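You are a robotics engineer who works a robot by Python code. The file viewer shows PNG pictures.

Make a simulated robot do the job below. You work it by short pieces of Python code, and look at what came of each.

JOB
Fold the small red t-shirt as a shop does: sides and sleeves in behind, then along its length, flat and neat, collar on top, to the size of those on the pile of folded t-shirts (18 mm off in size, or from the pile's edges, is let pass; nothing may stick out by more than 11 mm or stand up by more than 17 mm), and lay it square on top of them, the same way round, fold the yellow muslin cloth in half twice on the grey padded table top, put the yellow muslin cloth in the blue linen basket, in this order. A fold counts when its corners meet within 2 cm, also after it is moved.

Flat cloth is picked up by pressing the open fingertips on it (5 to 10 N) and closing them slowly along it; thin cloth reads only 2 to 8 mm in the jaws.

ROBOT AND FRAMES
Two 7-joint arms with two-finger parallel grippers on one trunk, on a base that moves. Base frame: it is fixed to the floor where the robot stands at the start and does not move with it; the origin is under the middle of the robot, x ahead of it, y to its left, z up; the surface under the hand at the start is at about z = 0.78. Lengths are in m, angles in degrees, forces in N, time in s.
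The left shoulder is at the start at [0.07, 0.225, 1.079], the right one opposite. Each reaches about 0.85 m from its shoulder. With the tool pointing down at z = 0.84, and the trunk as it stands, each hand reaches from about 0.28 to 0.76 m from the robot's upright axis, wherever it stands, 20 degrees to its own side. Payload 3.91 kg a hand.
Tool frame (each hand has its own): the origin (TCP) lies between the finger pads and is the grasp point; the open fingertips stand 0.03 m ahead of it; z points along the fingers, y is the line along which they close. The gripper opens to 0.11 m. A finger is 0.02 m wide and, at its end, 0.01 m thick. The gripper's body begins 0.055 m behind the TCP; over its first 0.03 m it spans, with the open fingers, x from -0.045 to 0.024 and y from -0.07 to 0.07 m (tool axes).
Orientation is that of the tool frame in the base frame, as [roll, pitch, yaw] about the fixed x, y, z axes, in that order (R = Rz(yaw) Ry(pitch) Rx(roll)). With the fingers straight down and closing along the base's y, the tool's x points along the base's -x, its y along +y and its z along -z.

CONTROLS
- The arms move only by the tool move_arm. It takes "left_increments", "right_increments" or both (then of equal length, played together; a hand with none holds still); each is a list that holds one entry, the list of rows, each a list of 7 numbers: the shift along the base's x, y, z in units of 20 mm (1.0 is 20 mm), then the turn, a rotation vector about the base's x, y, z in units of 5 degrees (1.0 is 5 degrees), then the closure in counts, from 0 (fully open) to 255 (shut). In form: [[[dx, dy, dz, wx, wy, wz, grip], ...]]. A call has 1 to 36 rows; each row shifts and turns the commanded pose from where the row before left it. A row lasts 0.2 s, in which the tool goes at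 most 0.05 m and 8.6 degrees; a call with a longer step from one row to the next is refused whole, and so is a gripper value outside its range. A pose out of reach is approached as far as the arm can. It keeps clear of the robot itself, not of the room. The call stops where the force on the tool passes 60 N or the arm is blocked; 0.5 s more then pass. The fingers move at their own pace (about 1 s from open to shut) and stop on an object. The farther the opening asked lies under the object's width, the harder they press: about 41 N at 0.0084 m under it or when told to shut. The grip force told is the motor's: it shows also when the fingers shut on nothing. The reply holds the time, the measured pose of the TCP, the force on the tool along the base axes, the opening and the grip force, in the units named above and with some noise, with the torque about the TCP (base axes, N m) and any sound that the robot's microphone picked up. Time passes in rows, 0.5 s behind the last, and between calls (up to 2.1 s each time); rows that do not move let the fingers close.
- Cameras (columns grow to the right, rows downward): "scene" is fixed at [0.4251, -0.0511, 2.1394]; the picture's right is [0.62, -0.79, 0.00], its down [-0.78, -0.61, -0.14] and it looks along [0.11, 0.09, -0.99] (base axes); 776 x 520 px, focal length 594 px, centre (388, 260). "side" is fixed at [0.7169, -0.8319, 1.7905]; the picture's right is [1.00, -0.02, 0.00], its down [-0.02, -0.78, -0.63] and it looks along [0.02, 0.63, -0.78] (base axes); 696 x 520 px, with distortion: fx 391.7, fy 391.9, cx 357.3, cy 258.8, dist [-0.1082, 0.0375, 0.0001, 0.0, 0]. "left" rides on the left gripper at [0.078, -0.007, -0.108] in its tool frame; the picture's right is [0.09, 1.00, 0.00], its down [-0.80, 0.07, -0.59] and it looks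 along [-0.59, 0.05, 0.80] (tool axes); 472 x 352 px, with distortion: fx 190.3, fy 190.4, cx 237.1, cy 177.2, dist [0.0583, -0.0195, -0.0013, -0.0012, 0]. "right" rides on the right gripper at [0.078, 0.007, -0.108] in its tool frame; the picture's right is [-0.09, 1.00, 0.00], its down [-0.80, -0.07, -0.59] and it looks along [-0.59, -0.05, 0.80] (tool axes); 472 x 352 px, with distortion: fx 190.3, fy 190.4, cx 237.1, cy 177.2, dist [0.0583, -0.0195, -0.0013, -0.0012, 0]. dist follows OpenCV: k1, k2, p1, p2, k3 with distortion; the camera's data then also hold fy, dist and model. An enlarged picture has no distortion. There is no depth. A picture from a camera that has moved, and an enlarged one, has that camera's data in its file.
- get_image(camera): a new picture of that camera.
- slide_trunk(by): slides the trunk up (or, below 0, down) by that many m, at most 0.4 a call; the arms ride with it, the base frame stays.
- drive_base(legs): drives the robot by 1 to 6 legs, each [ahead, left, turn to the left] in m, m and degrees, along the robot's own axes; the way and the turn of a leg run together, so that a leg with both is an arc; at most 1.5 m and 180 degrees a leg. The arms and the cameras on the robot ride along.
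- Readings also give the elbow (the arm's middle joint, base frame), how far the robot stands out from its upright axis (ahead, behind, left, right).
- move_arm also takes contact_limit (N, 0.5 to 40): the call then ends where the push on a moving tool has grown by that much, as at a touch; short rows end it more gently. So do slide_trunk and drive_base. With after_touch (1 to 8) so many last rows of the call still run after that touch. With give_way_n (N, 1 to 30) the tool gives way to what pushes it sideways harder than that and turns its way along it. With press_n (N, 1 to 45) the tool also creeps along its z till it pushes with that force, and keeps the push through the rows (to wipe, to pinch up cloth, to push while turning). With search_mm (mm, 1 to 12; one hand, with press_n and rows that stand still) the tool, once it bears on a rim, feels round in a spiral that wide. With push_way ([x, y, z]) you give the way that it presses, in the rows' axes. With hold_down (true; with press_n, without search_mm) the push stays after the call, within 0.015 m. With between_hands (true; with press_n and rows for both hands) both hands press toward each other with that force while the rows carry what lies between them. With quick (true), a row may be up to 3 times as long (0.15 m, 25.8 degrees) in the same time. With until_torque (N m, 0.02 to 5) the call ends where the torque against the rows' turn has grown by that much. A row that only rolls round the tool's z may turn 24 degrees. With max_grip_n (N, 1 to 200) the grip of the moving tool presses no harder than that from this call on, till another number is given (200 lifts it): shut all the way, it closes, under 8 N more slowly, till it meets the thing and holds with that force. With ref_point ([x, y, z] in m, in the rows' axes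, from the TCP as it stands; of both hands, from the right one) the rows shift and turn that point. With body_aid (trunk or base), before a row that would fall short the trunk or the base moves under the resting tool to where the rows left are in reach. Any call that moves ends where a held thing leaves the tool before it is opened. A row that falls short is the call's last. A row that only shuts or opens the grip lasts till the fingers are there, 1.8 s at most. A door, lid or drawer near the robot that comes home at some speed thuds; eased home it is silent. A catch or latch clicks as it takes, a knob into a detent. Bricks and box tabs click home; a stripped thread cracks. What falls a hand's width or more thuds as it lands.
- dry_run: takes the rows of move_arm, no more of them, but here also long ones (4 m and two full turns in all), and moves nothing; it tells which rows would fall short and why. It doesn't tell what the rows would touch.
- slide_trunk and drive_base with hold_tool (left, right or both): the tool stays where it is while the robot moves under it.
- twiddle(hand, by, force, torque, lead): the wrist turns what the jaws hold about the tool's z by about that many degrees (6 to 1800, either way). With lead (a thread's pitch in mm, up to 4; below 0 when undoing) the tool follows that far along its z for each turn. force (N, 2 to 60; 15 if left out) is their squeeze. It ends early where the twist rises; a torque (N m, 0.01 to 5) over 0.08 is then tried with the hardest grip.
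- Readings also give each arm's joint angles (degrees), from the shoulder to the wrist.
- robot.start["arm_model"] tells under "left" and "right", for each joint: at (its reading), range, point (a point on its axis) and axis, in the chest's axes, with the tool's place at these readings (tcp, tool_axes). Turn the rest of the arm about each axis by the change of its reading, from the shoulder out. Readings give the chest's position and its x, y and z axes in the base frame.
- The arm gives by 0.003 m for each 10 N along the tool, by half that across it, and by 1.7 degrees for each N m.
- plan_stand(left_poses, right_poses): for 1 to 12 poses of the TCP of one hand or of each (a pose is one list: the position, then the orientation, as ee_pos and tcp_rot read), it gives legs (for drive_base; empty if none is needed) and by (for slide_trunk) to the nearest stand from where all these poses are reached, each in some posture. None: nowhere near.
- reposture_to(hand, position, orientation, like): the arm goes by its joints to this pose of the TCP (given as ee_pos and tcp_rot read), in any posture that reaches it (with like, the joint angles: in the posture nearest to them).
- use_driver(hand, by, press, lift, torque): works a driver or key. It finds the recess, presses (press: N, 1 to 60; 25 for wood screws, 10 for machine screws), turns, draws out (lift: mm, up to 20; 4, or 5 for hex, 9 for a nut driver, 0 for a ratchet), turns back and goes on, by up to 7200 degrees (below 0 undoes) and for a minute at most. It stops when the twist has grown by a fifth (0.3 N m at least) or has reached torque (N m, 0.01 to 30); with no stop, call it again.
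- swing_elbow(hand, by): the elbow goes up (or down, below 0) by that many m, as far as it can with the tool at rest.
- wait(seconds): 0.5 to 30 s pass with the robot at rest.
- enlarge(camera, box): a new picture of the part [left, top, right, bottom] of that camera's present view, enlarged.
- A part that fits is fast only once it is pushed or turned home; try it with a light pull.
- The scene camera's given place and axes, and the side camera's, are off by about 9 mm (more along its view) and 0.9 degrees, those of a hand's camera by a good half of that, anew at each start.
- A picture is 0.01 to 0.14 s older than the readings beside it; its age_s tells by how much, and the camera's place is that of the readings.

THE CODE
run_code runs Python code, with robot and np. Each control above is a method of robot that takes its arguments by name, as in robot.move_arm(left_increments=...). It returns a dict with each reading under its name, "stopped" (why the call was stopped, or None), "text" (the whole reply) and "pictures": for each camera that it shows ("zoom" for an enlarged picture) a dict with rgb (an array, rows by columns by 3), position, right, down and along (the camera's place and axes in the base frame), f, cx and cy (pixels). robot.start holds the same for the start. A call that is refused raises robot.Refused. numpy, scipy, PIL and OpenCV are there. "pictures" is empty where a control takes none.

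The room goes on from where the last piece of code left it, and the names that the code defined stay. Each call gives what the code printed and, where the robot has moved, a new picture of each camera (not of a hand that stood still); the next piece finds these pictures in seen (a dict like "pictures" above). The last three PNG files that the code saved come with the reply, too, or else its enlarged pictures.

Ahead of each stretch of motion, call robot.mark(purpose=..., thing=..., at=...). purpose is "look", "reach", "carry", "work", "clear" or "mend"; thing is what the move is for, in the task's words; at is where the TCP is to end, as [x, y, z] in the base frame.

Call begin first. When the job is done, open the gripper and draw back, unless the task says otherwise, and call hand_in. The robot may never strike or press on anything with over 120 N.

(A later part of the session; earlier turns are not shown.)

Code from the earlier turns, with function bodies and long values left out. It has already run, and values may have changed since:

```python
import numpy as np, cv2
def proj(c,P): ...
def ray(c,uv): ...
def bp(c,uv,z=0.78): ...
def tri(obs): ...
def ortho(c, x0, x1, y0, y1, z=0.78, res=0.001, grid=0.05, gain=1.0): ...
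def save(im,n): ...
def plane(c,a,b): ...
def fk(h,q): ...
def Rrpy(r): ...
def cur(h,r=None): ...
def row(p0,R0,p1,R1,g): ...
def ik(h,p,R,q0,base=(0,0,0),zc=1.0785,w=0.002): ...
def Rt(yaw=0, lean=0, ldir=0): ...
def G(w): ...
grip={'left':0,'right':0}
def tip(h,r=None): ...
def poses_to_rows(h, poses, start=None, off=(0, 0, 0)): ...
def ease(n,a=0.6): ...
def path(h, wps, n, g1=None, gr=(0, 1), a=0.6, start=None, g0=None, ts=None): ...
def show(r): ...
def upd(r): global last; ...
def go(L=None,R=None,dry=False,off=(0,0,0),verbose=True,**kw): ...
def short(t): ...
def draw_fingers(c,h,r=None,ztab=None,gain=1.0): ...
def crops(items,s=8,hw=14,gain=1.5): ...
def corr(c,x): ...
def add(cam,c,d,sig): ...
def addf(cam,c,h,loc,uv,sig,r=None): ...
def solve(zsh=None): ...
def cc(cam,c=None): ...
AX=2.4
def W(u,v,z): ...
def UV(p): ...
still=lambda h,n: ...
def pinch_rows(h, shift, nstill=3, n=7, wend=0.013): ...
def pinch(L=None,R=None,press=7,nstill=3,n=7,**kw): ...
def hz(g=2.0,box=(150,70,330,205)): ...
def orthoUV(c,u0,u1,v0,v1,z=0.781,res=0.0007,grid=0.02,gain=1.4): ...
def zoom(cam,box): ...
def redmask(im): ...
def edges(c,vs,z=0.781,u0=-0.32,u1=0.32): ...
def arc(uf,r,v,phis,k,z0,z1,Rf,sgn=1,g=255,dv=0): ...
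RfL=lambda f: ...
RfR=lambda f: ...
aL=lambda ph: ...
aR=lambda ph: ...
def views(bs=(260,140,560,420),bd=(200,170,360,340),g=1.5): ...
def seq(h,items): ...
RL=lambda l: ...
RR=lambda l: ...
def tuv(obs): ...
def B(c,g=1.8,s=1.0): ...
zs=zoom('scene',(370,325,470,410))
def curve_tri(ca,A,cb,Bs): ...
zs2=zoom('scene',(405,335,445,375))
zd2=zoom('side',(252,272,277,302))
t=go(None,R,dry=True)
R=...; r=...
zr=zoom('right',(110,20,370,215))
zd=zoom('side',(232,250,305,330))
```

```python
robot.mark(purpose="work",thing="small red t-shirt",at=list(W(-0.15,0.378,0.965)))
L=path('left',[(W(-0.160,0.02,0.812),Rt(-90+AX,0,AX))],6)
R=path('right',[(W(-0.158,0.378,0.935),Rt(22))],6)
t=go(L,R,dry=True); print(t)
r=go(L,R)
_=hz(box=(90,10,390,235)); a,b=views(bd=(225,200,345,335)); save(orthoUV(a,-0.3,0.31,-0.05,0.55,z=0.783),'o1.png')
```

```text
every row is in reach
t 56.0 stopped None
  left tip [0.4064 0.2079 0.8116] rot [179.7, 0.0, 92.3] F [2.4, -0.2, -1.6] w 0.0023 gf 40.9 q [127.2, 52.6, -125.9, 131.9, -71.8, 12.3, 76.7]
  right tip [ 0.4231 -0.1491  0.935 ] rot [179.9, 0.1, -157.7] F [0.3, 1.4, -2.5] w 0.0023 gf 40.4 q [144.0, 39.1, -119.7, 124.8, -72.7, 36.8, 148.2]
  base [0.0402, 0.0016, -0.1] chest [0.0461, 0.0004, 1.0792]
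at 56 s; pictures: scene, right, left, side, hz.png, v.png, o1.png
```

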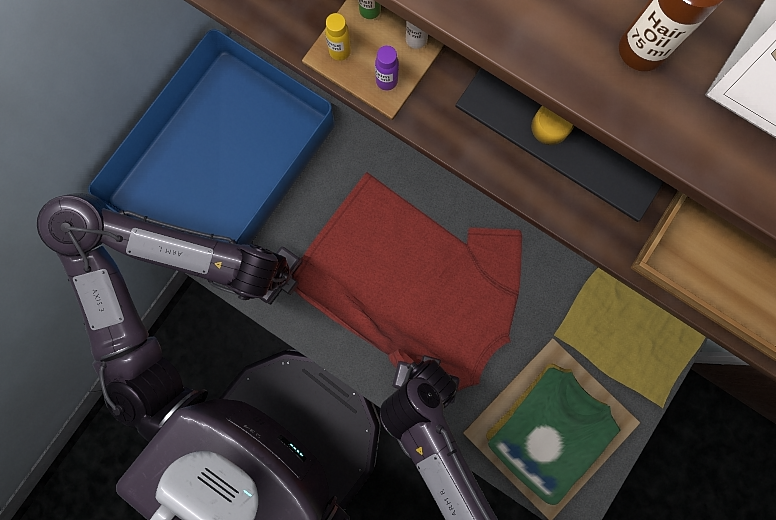

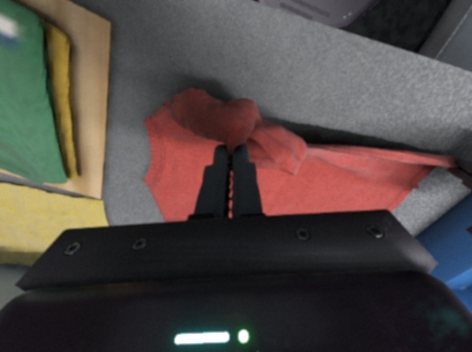

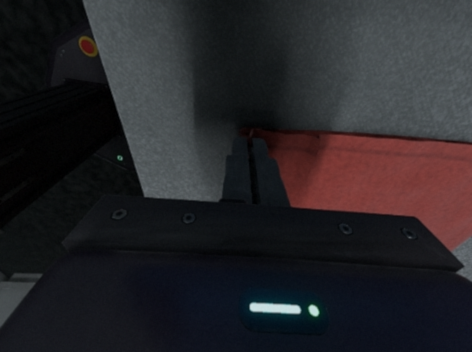

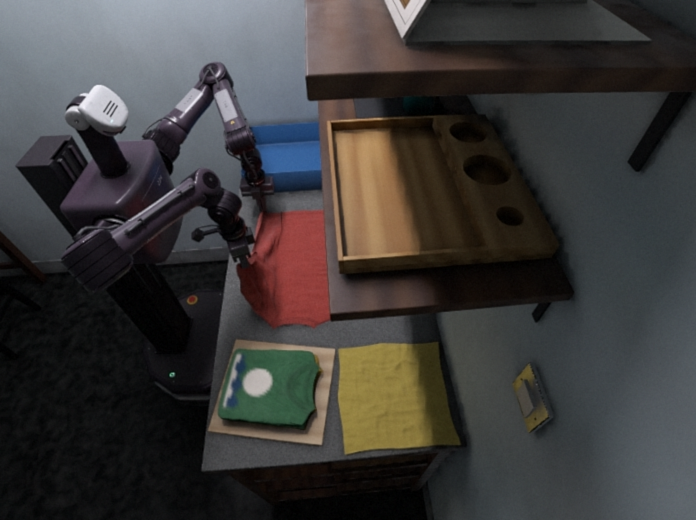

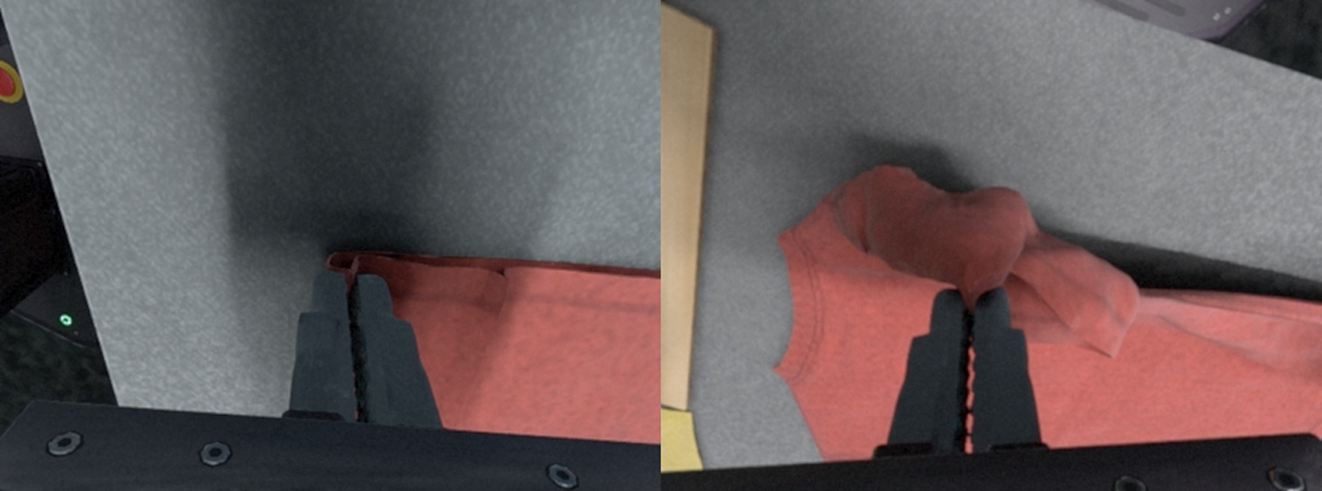

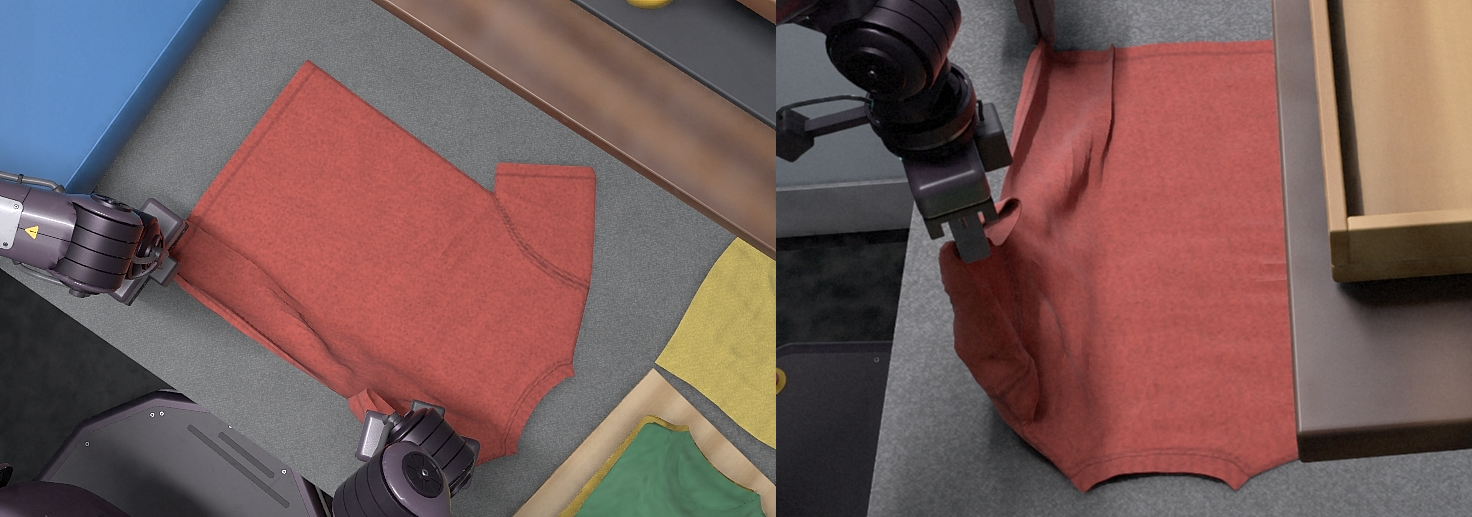

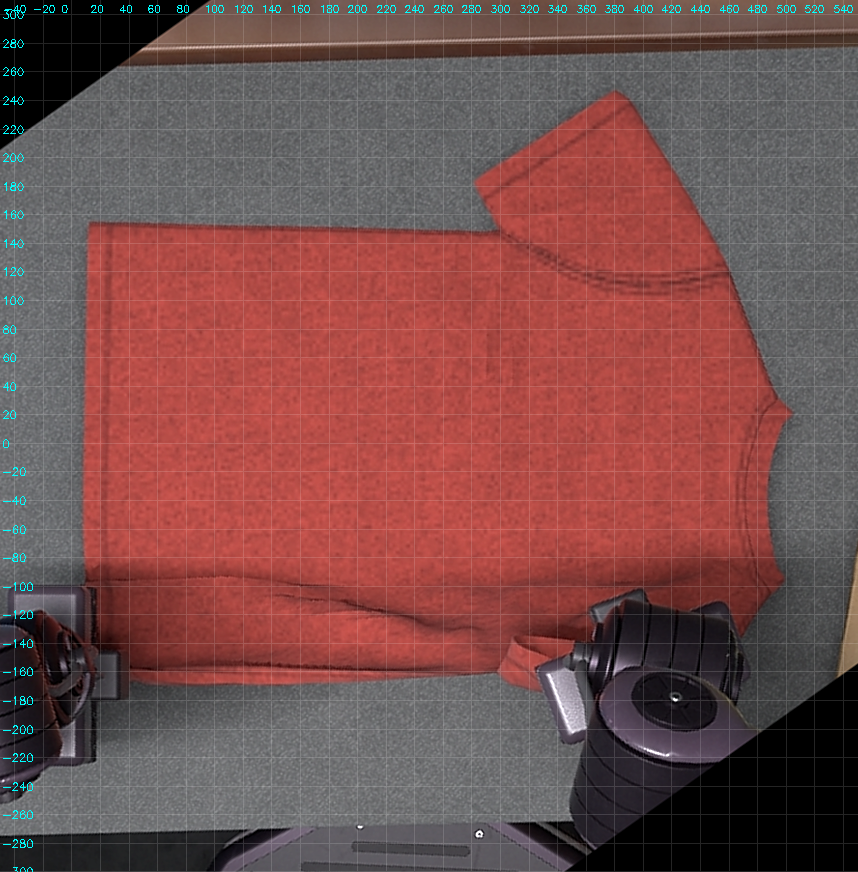

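```python
O=W(-0.028,0.011,0)[:2]; AX=1.47
eu=np.array([np.cos(np.radians(AX)),np.sin(np.radians(AX))]); ev=np.array([eu[1],-eu[0]]); EU=np.r_[eu,0]; EV=np.r_[ev,0]
print(O,UV(tip('left')),UV(tip('right')))
vL=UV(tip('left'))[0][1]+0.002
robot.mark(purpose="work",thing="small red t-shirt",at=list(W(0.05,0.375,0.835)))
L=path('left',[(W(-0.110,vL,0.826),Rt(-90+AX,-8,AX)),(W(-0.080,vL,0.822),Rt(-90+AX,-18,AX)),(W(-0.055,vL,0.797),Rt(-90+AX,-28,AX))],13,ts=[0.33,0.66,1])
R=path('right',[(W(-0.060,0.372,0.922),Rt(20,-7,AX)),(W(0.005,0.374,0.875),Rt(18,-15,AX)),(W(0.048,0.375,0.806),Rt(16,-20,AX))],13,ts=[0.33,0.66,1])
t=go(L,R,dry=True); print(t)
if t.startswith('every'):
    r=go(L,R)
    _=hz(box=(90,10,390,235)); a,b=views(bd=(250,215,345,335)); save(orthoUV(a,-0.2,0.31,-0.05,0.55,z=0.784),'o1.png')
```

```text
[0.5375 0.2224] [[-0.1315  0.0112]] [[-0.1239  0.3685]]
every row is in reach
t 60.0 stopped None
  left tip [0.484  0.2075 0.797 ] rot [-152.0, 0.1, 91.4] F [2.4, 0.9, -1.0] w 0.0023 gf 40.4 q [115.7, 23.4, -136.2, 84.6, -77.1, 49.4, 47.9]
  right tip [ 0.5957 -0.1525  0.8057] rot [174.9, -19.2, -163.3] F [-0.1, 1.6, -0.7] w 0.0023 gf 41.3 q [109.9, 1.5, -144.5, 53.6, -76.0, 61.1, 113.7]
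  base [0.0402, 0.0016, -0.1] chest [0.048, 0.0005, 1.079]
at 60 s; pictures: scene, right, left, side, hz.png, v.png, o1.png
```

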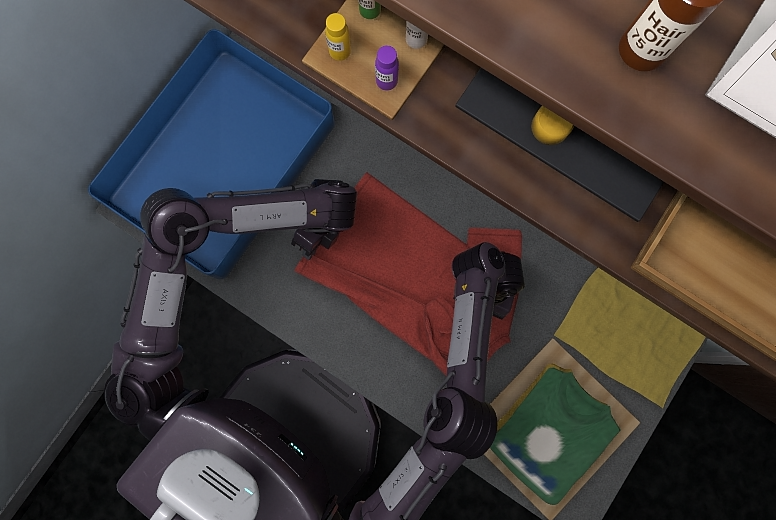

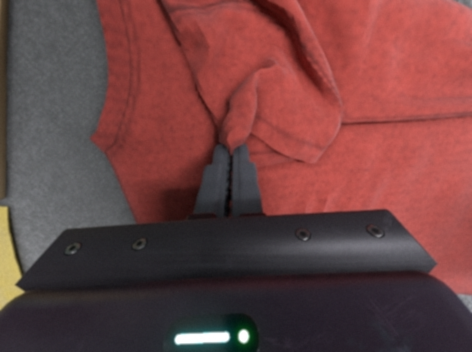

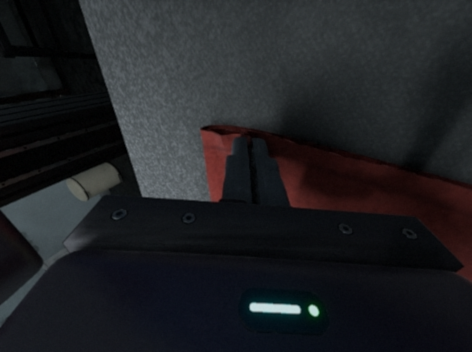

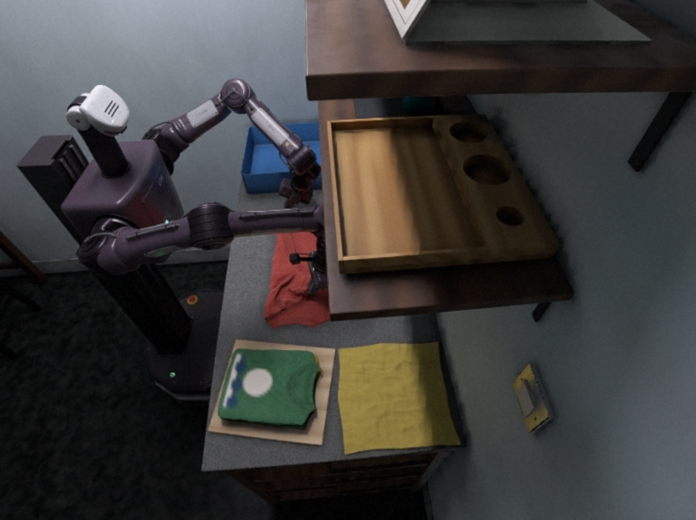

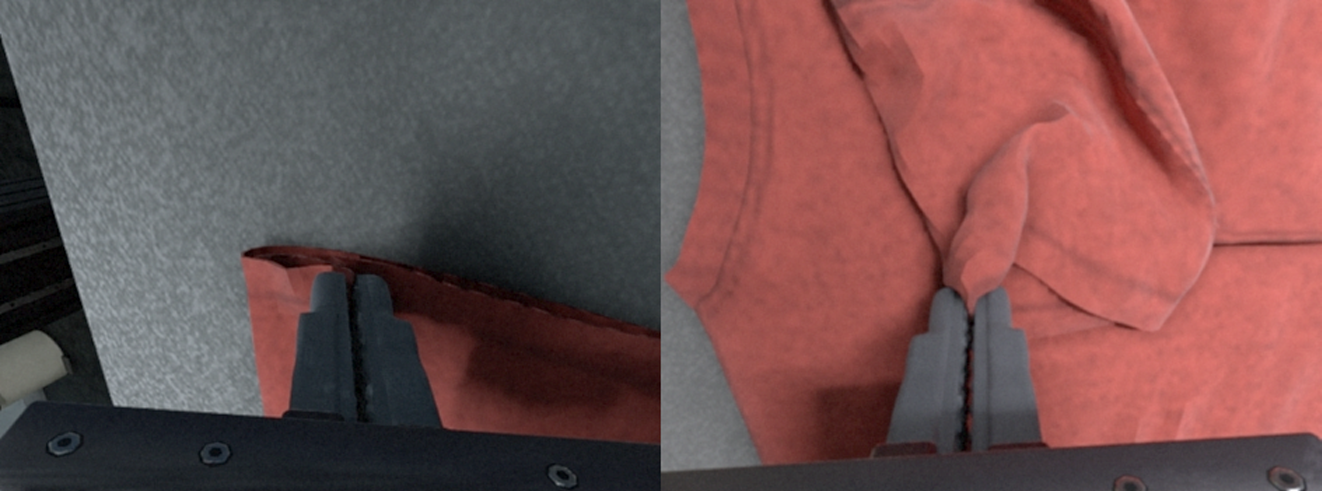

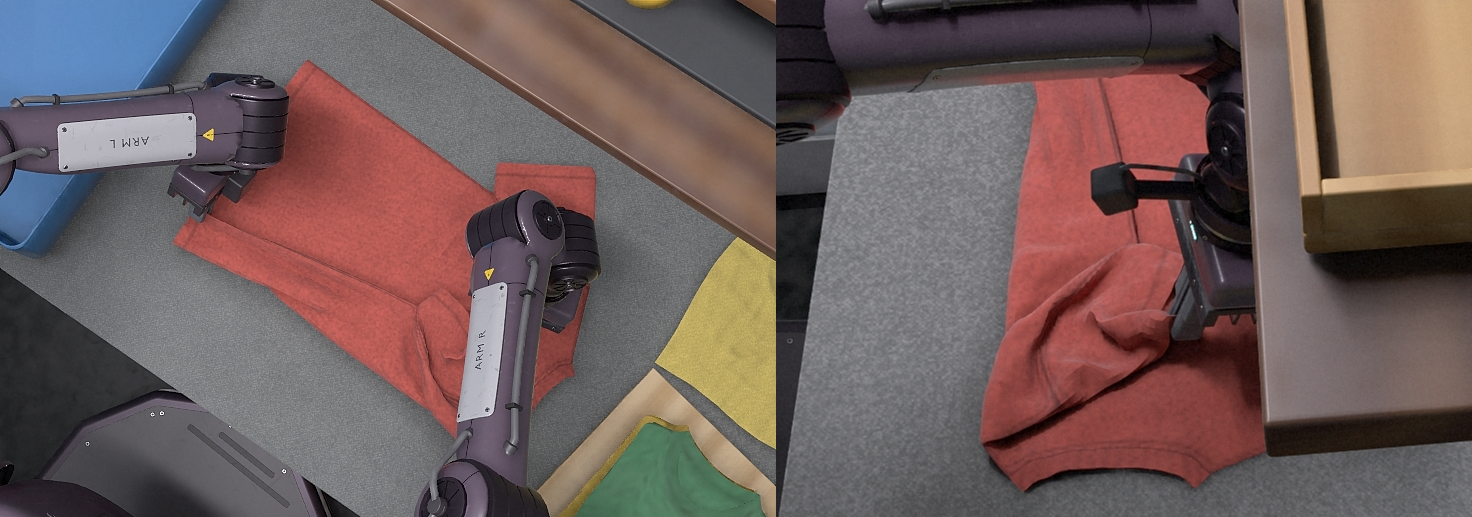

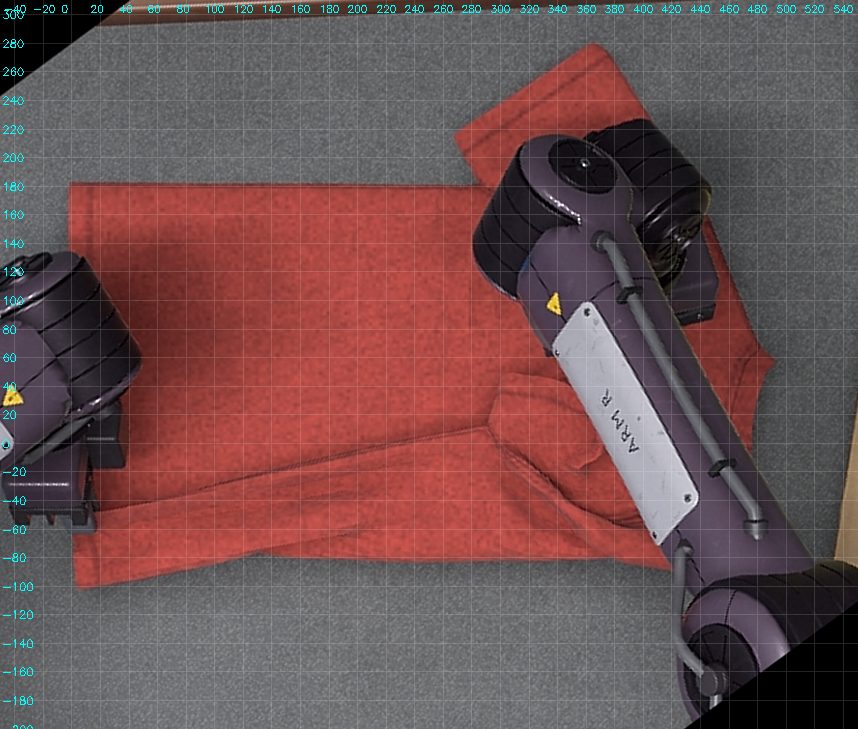

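```python
zs=zoom('scene',(290,235,470,385)); zd=zoom('side',(258,225,322,330)); zl=zoom('left',(180,95,290,180))
save(B(zs,1.7,1.7),'o1.png'); save(np.hstack([B(zd,1.7),cv2.resize(B(zl,2.6),(680,517))]),'o2.png')
r_=cc('right',robot.get_image(camera='right')['pictures']['right'])
save(orthoUV(zoom('right',(120,0,472,230)),-0.12,0.12,0.1,0.5,z=0.787,res=0.0003,grid=0.02,gain=1.5),'o3.png')
```

```text
at 60 s; pictures: o1.png, o2.png, o3.png
```

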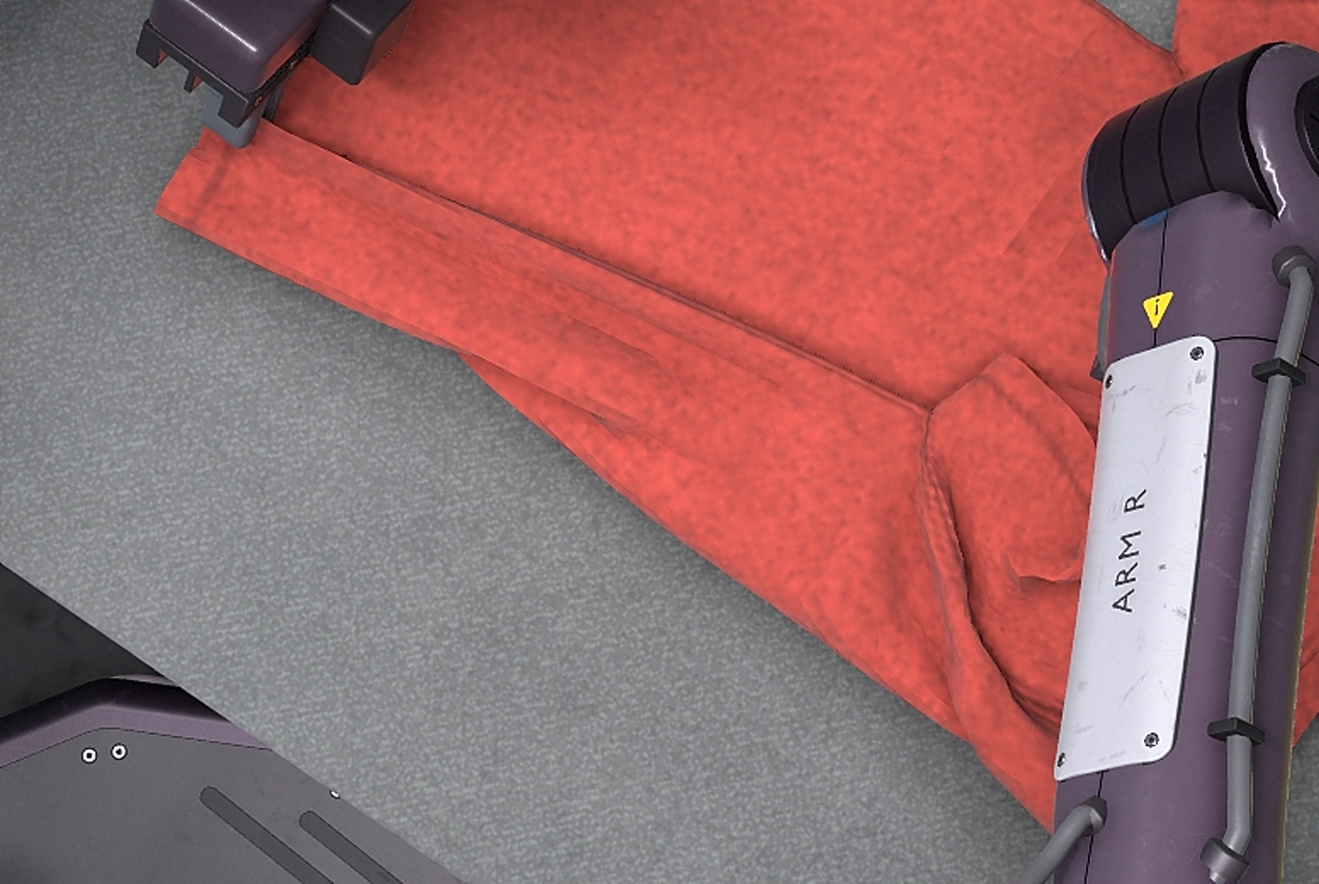

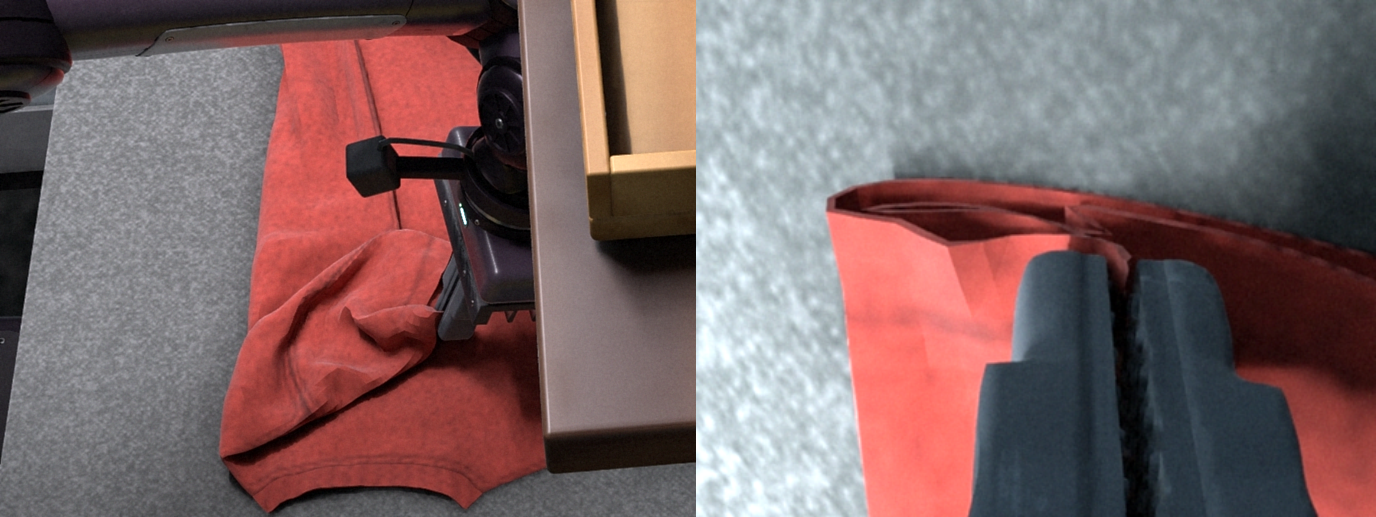

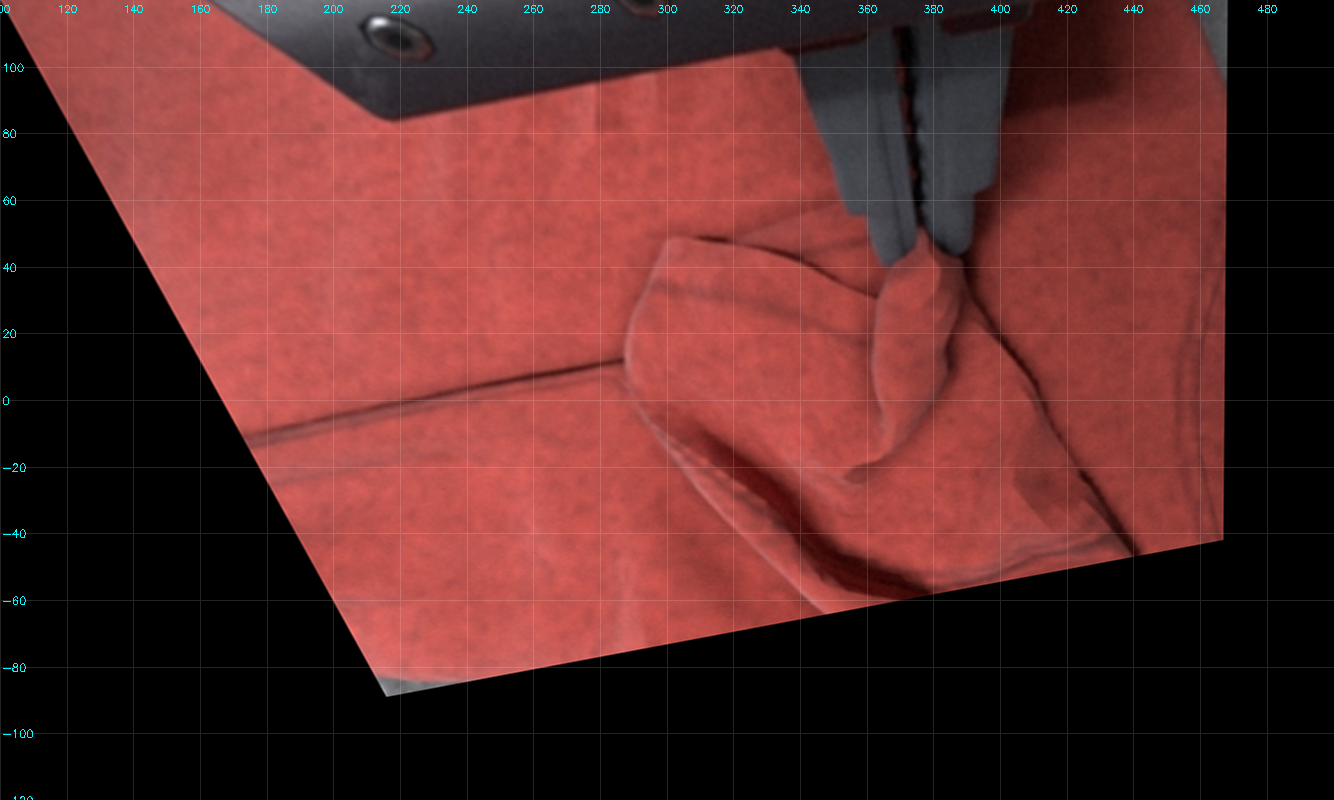

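```python
robot.mark(purpose="mend",thing="small red t-shirt",at=list(W(-0.145,0.345,0.925)))
vL=0.011
L=path('left',[(W(-0.064,vL,0.818),Rt(-90+AX,-20,AX)),(W(-0.088,vL,0.842),Rt(-90+AX,-10,AX)),(W(-0.133,vL,0.806),Rt(-90+AX,0,AX))],14,ts=[0.3,0.66,1])
R=path('right',[(W(0.005,0.350,0.868),Rt(18,-15,AX)),(W(-0.085,0.345,0.932),Rt(20,-7,AX)),(W(-0.150,0.345,0.895),Rt(20,0,AX))],14,ts=[0.3,0.66,1])
t=go(L,R,dry=True); print(t)
if t.startswith('every'):
    r=go(L,R)
    _=hz(box=(90,10,390,235)); a,b=views(bd=(225,200,345,335)); save(orthoUV(a,-0.2,0.31,-0.05,0.55,z=0.784),'o1.png')
```

```text
every row is in reach
t 63.4 stopped None
  left tip [0.4035 0.2083 0.8058] rot [-179.7, 0.1, 91.4] F [2.4, 0.7, -2.7] w 0.0023 gf 41.0 q [129.5, 51.2, -130.0, 132.1, -68.7, 12.7, 76.1]
  right tip [ 0.3945 -0.1266  0.8948] rot [179.8, -0.5, -160.2] F [0.3, 0.7, 0.8] w 0.0023 gf 40.7 q [138.0, 37.5, -116.8, 130.9, -68.9, 31.2, 160.4]
  base [0.0402, 0.0016, -0.1] chest [0.0461, 0.0004, 1.0793]
at 64 s; pictures: scene, right, left, side, hz.png, v.png, o1.png
```

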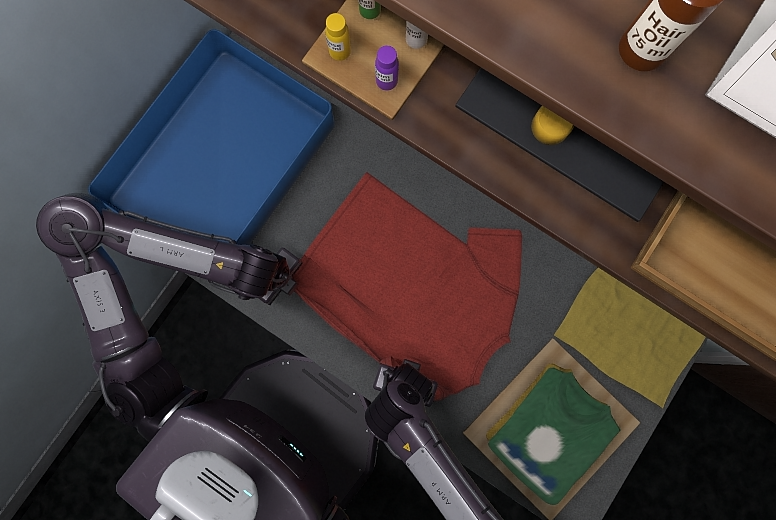

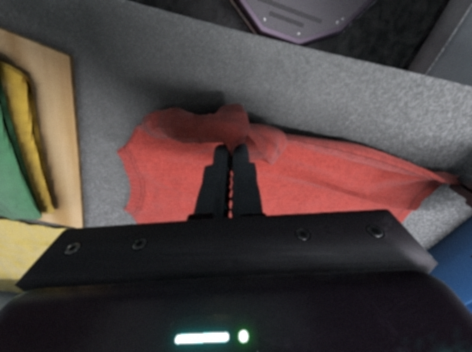

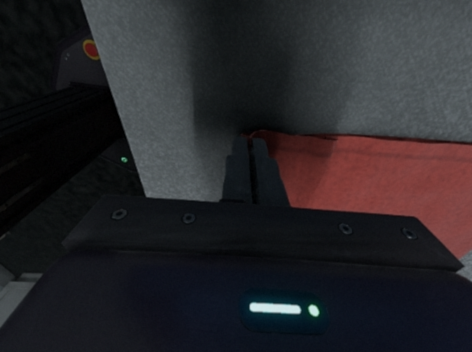

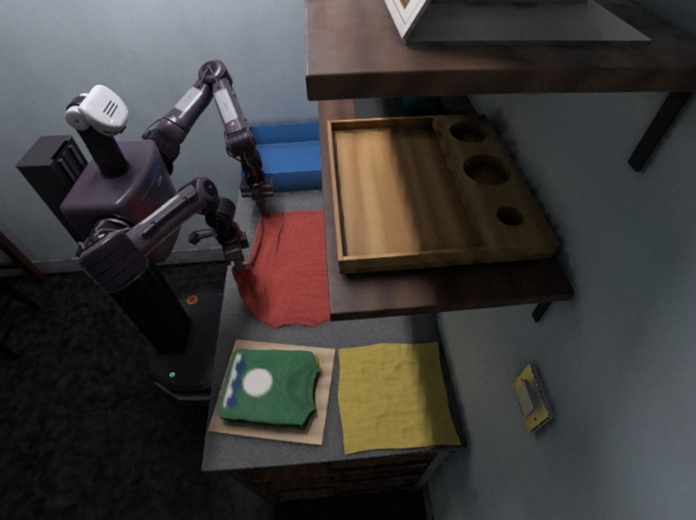

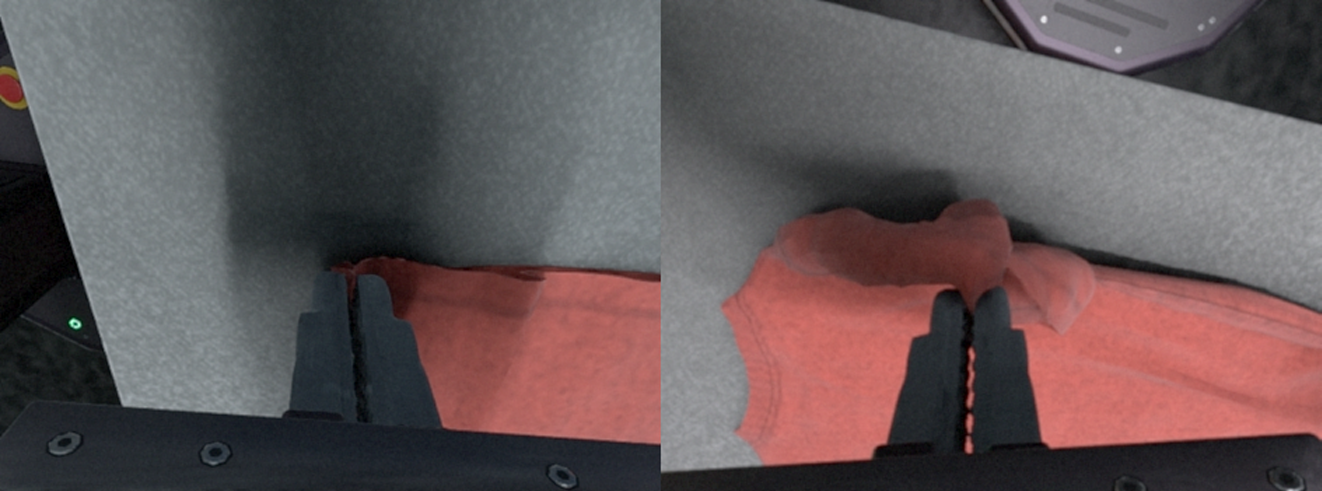

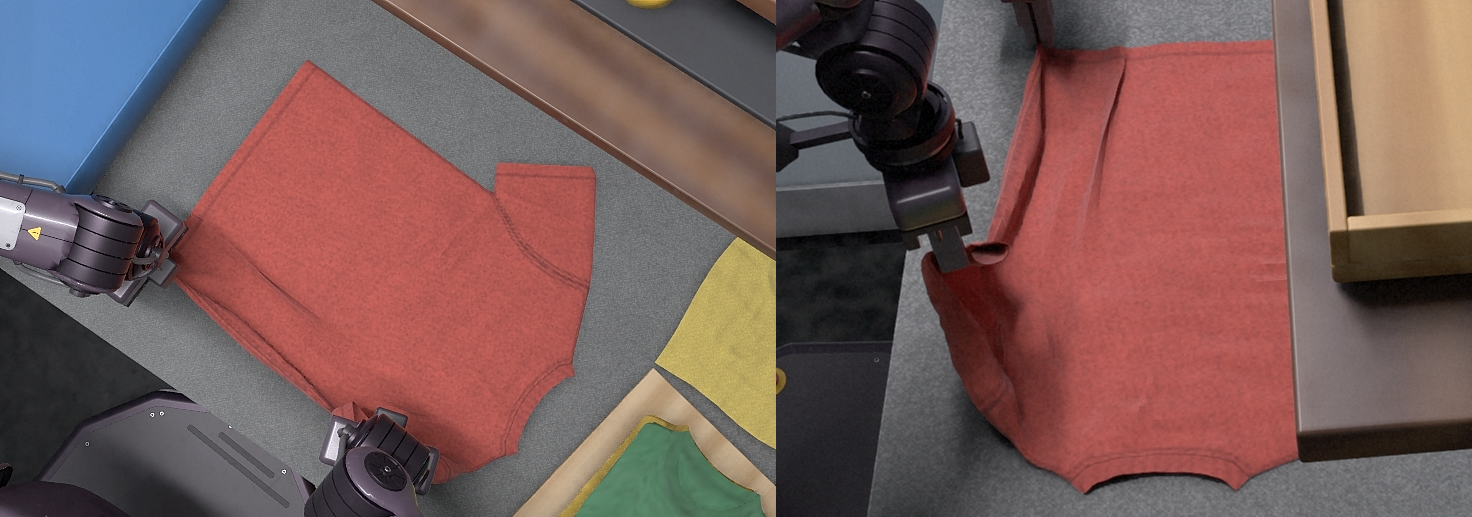

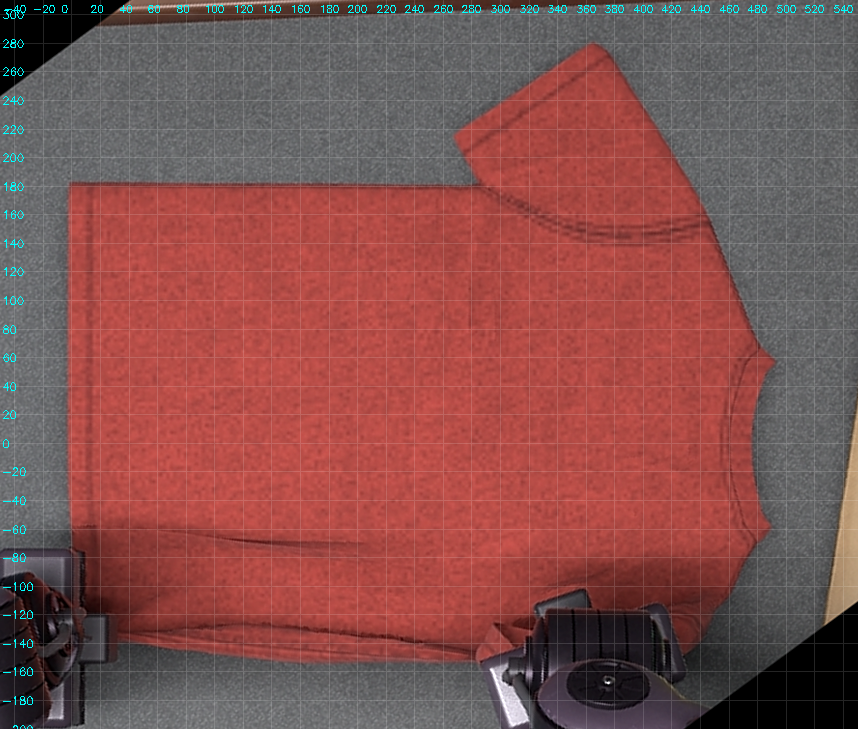

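```python
robot.mark(purpose="work",thing="small red t-shirt",at=list(W(0.04,0.345,0.83)))
vL=0.011
L=path('left',[(W(-0.098,vL,0.828),Rt(-90+AX,-10,AX)),(W(-0.064,vL,0.818),Rt(-90+AX,-20,AX)),(W(-0.048,vL,0.795),Rt(-90+AX,-28,AX))],15,ts=[0.25,0.62,1])
R=path('right',[(W(-0.098,0.345,0.903),Rt(20,-7,AX)),(W(-0.010,0.345,0.865),Rt(18,-15,AX)),(W(0.038,0.347,0.802),Rt(16,-20,AX))],15,ts=[0.25,0.62,1])
t=go(L,R,dry=True); print(t)
if t.startswith('every'):
    r=go(L,R)
    _=hz(box=(90,0,390,225)); a,b=views(bd=(250,215,345,335)); save(orthoUV(a,-0.2,0.31,-0.05,0.55,z=0.784),'o1.png')
```

```text
every row is in reach
t 67.1 stopped None
  left tip [0.4902 0.2107 0.7953] rot [-152.0, 0.0, 91.5] F [3.5, -0.3, -1.9] w 0.0023 gf 41.2 q [115.4, 22.5, -137.1, 82.6, -77.1, 50.1, 46.6]
  right tip [ 0.5856 -0.1229  0.8018] rot [175.1, -18.6, -162.9] F [-1.3, -0.8, 0.6] w 0.0023 gf 40.8 q [111.9, 1.0, -142.5, 59.5, -70.1, 59.3, 122.8]
  base [0.0402, 0.0016, -0.1] chest [0.0478, 0.0007, 1.0788]
at 67 s; pictures: scene, right, left, side, hz.png, v.png, o1.png
```

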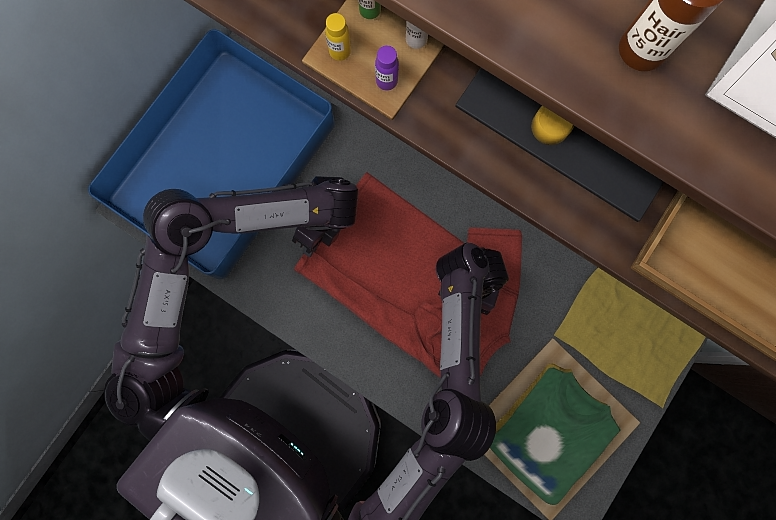

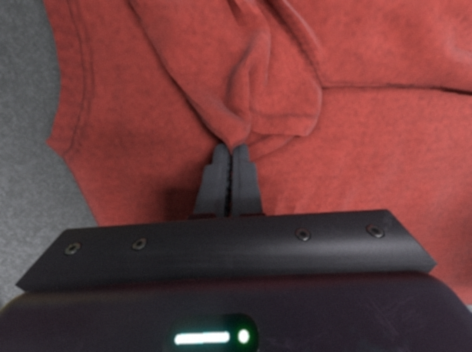

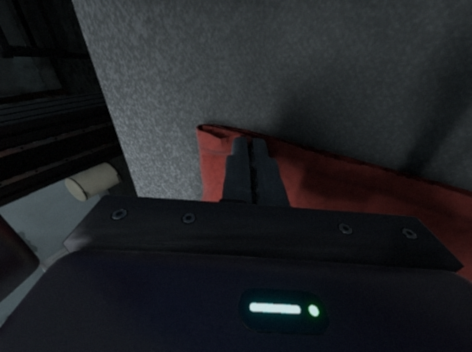

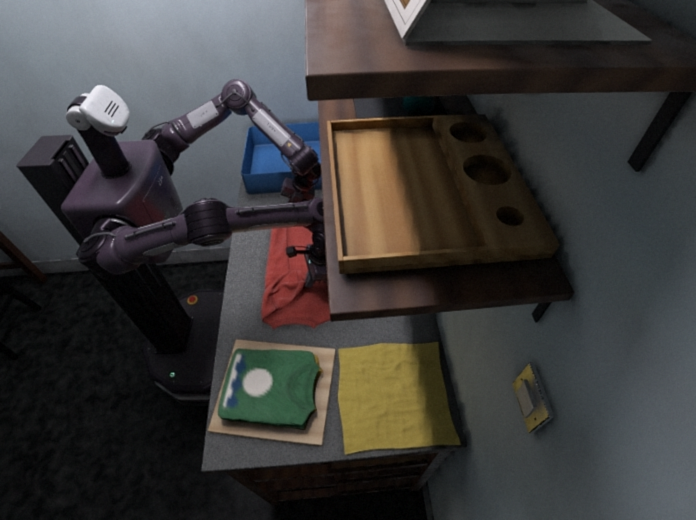

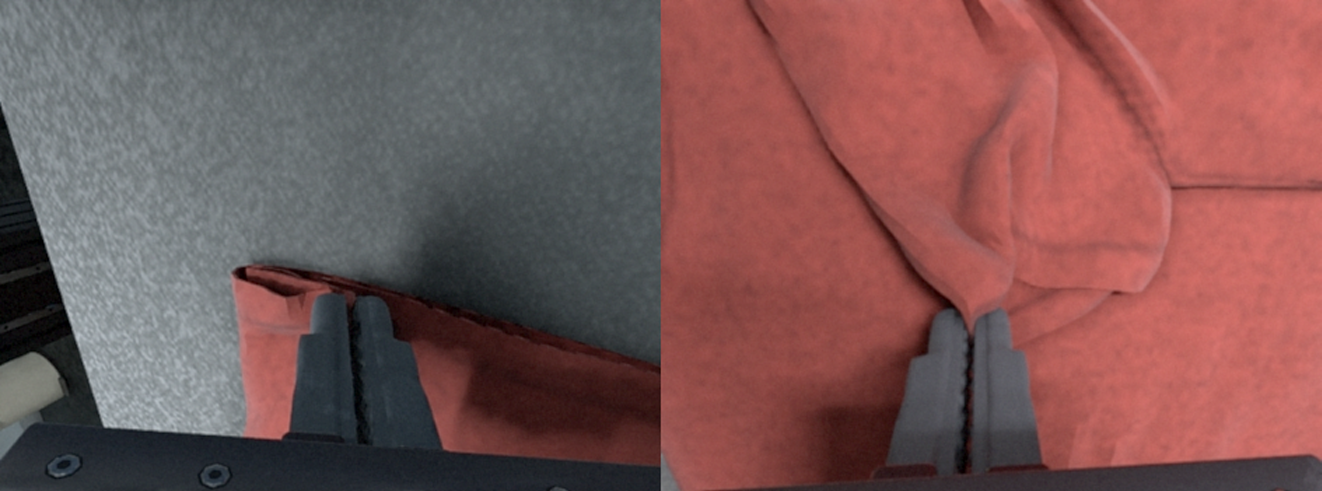

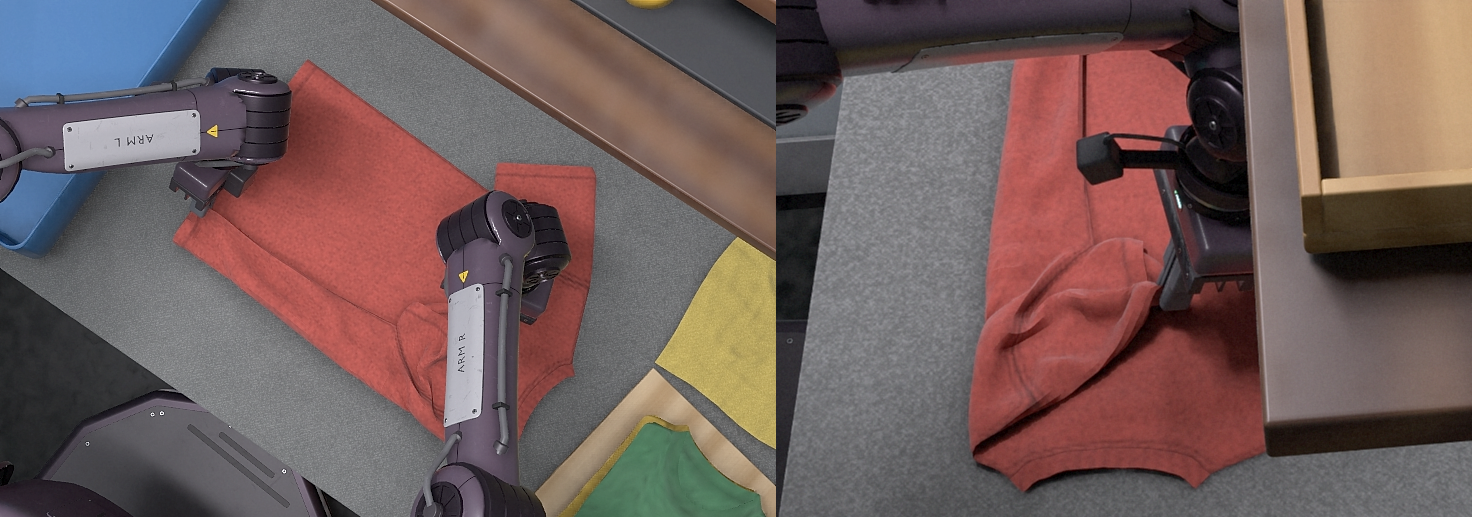

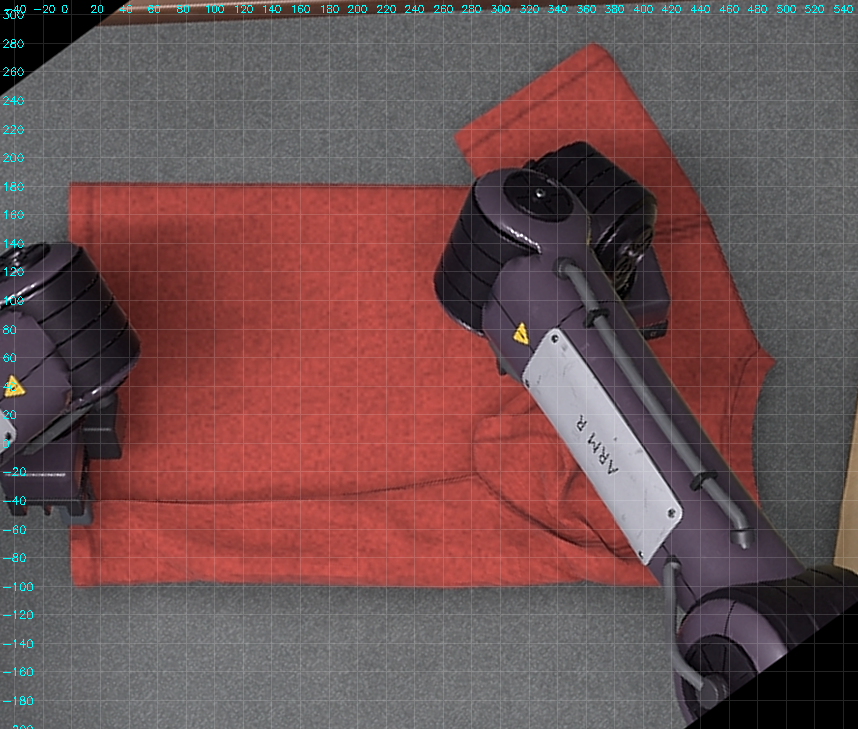

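```python
robot.mark(purpose="clear",thing="small red t-shirt",at=list(W(0.12,0.36,0.88)))
g=G(0.018); RL=lambda l:Rt(-90+AX,l,AX); RR=lambda l,y=16:Rt(y,l,AX)
L=[(W(-0.047,vL,0.794),RL(-28),255),(W(-0.047,vL,0.794),RL(-28),255),(W(-0.047,vL,0.794),RL(-28),g),(W(-0.047,vL,0.795),RL(-28),g),(W(-0.044,vL,0.796),RL(-26),g),(W(-0.035,vL,0.799),RL(-22),g),(W(-0.02,vL,0.808),RL(-16),g),(W(0.005,vL,0.822),RL(-10),G(0.024)),(W(0.04,vL,0.83),RL(-5),G(0.032)),(W(0.08,vL,0.83),RL(-2),G(0.032)),(W(0.11,0.013,0.825),RL(0),G(0.032))]
R=[(W(0.042,0.351,0.798),RR(-20),255),(W(0.044,0.353,0.795),RR(-20),255),(W(0.044,0.353,0.795),RR(-20),g),(W(0.044,0.353,0.795),RR(-20),g),(W(0.046,0.353,0.797),RR(-18),g),(W(0.054,0.354,0.803),RR(-13),g),(W(0.066,0.355,0.818),RR(-7),g),(W(0.085,0.357,0.838),RR(0,18),G(0.024)),(W(0.11,0.36,0.852),RR(6,20),G(0.032)),(W(0.135,0.362,0.858),RR(12,22),G(0.032)),(W(0.155,0.364,0.858),RR(16,24),G(0.032))]
t=go(L,R,dry=True); print(t)
if t.startswith('every'):
    r=go(L,R)
    _=hz(box=(90,0,390,225)); a,b=views(bd=(250,215,345,335)); save(orthoUV(a,-0.2,0.31,-0.05,0.55,z=0.784),'o1.png')
```

```text
every row is in reach
t 70.9 stopped None
  left tip [0.6481 0.2117 0.8247] rot [179.9, -0.2, 91.5] F [1.0, -1.9, -2.7] w 0.0324 gf 0.1 q [115.4, 21.4, -131.4, 69.5, -68.2, 32.3, 47.4]
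  right tip [ 0.7014 -0.1379  0.857 ] rot [-173.8, 14.4, -155.3] F [0.8, 0.5, 0.3] w 0.0324 gf 0.0 q [117.0, 17.0, -126.7, 71.9, -60.5, 20.2, 122.9]
  base [0.0402, 0.0016, -0.1] chest [0.0481, 0.0003, 1.0786]
at 71 s; pictures: scene, right, left, side, hz.png, v.png, o1.png
```

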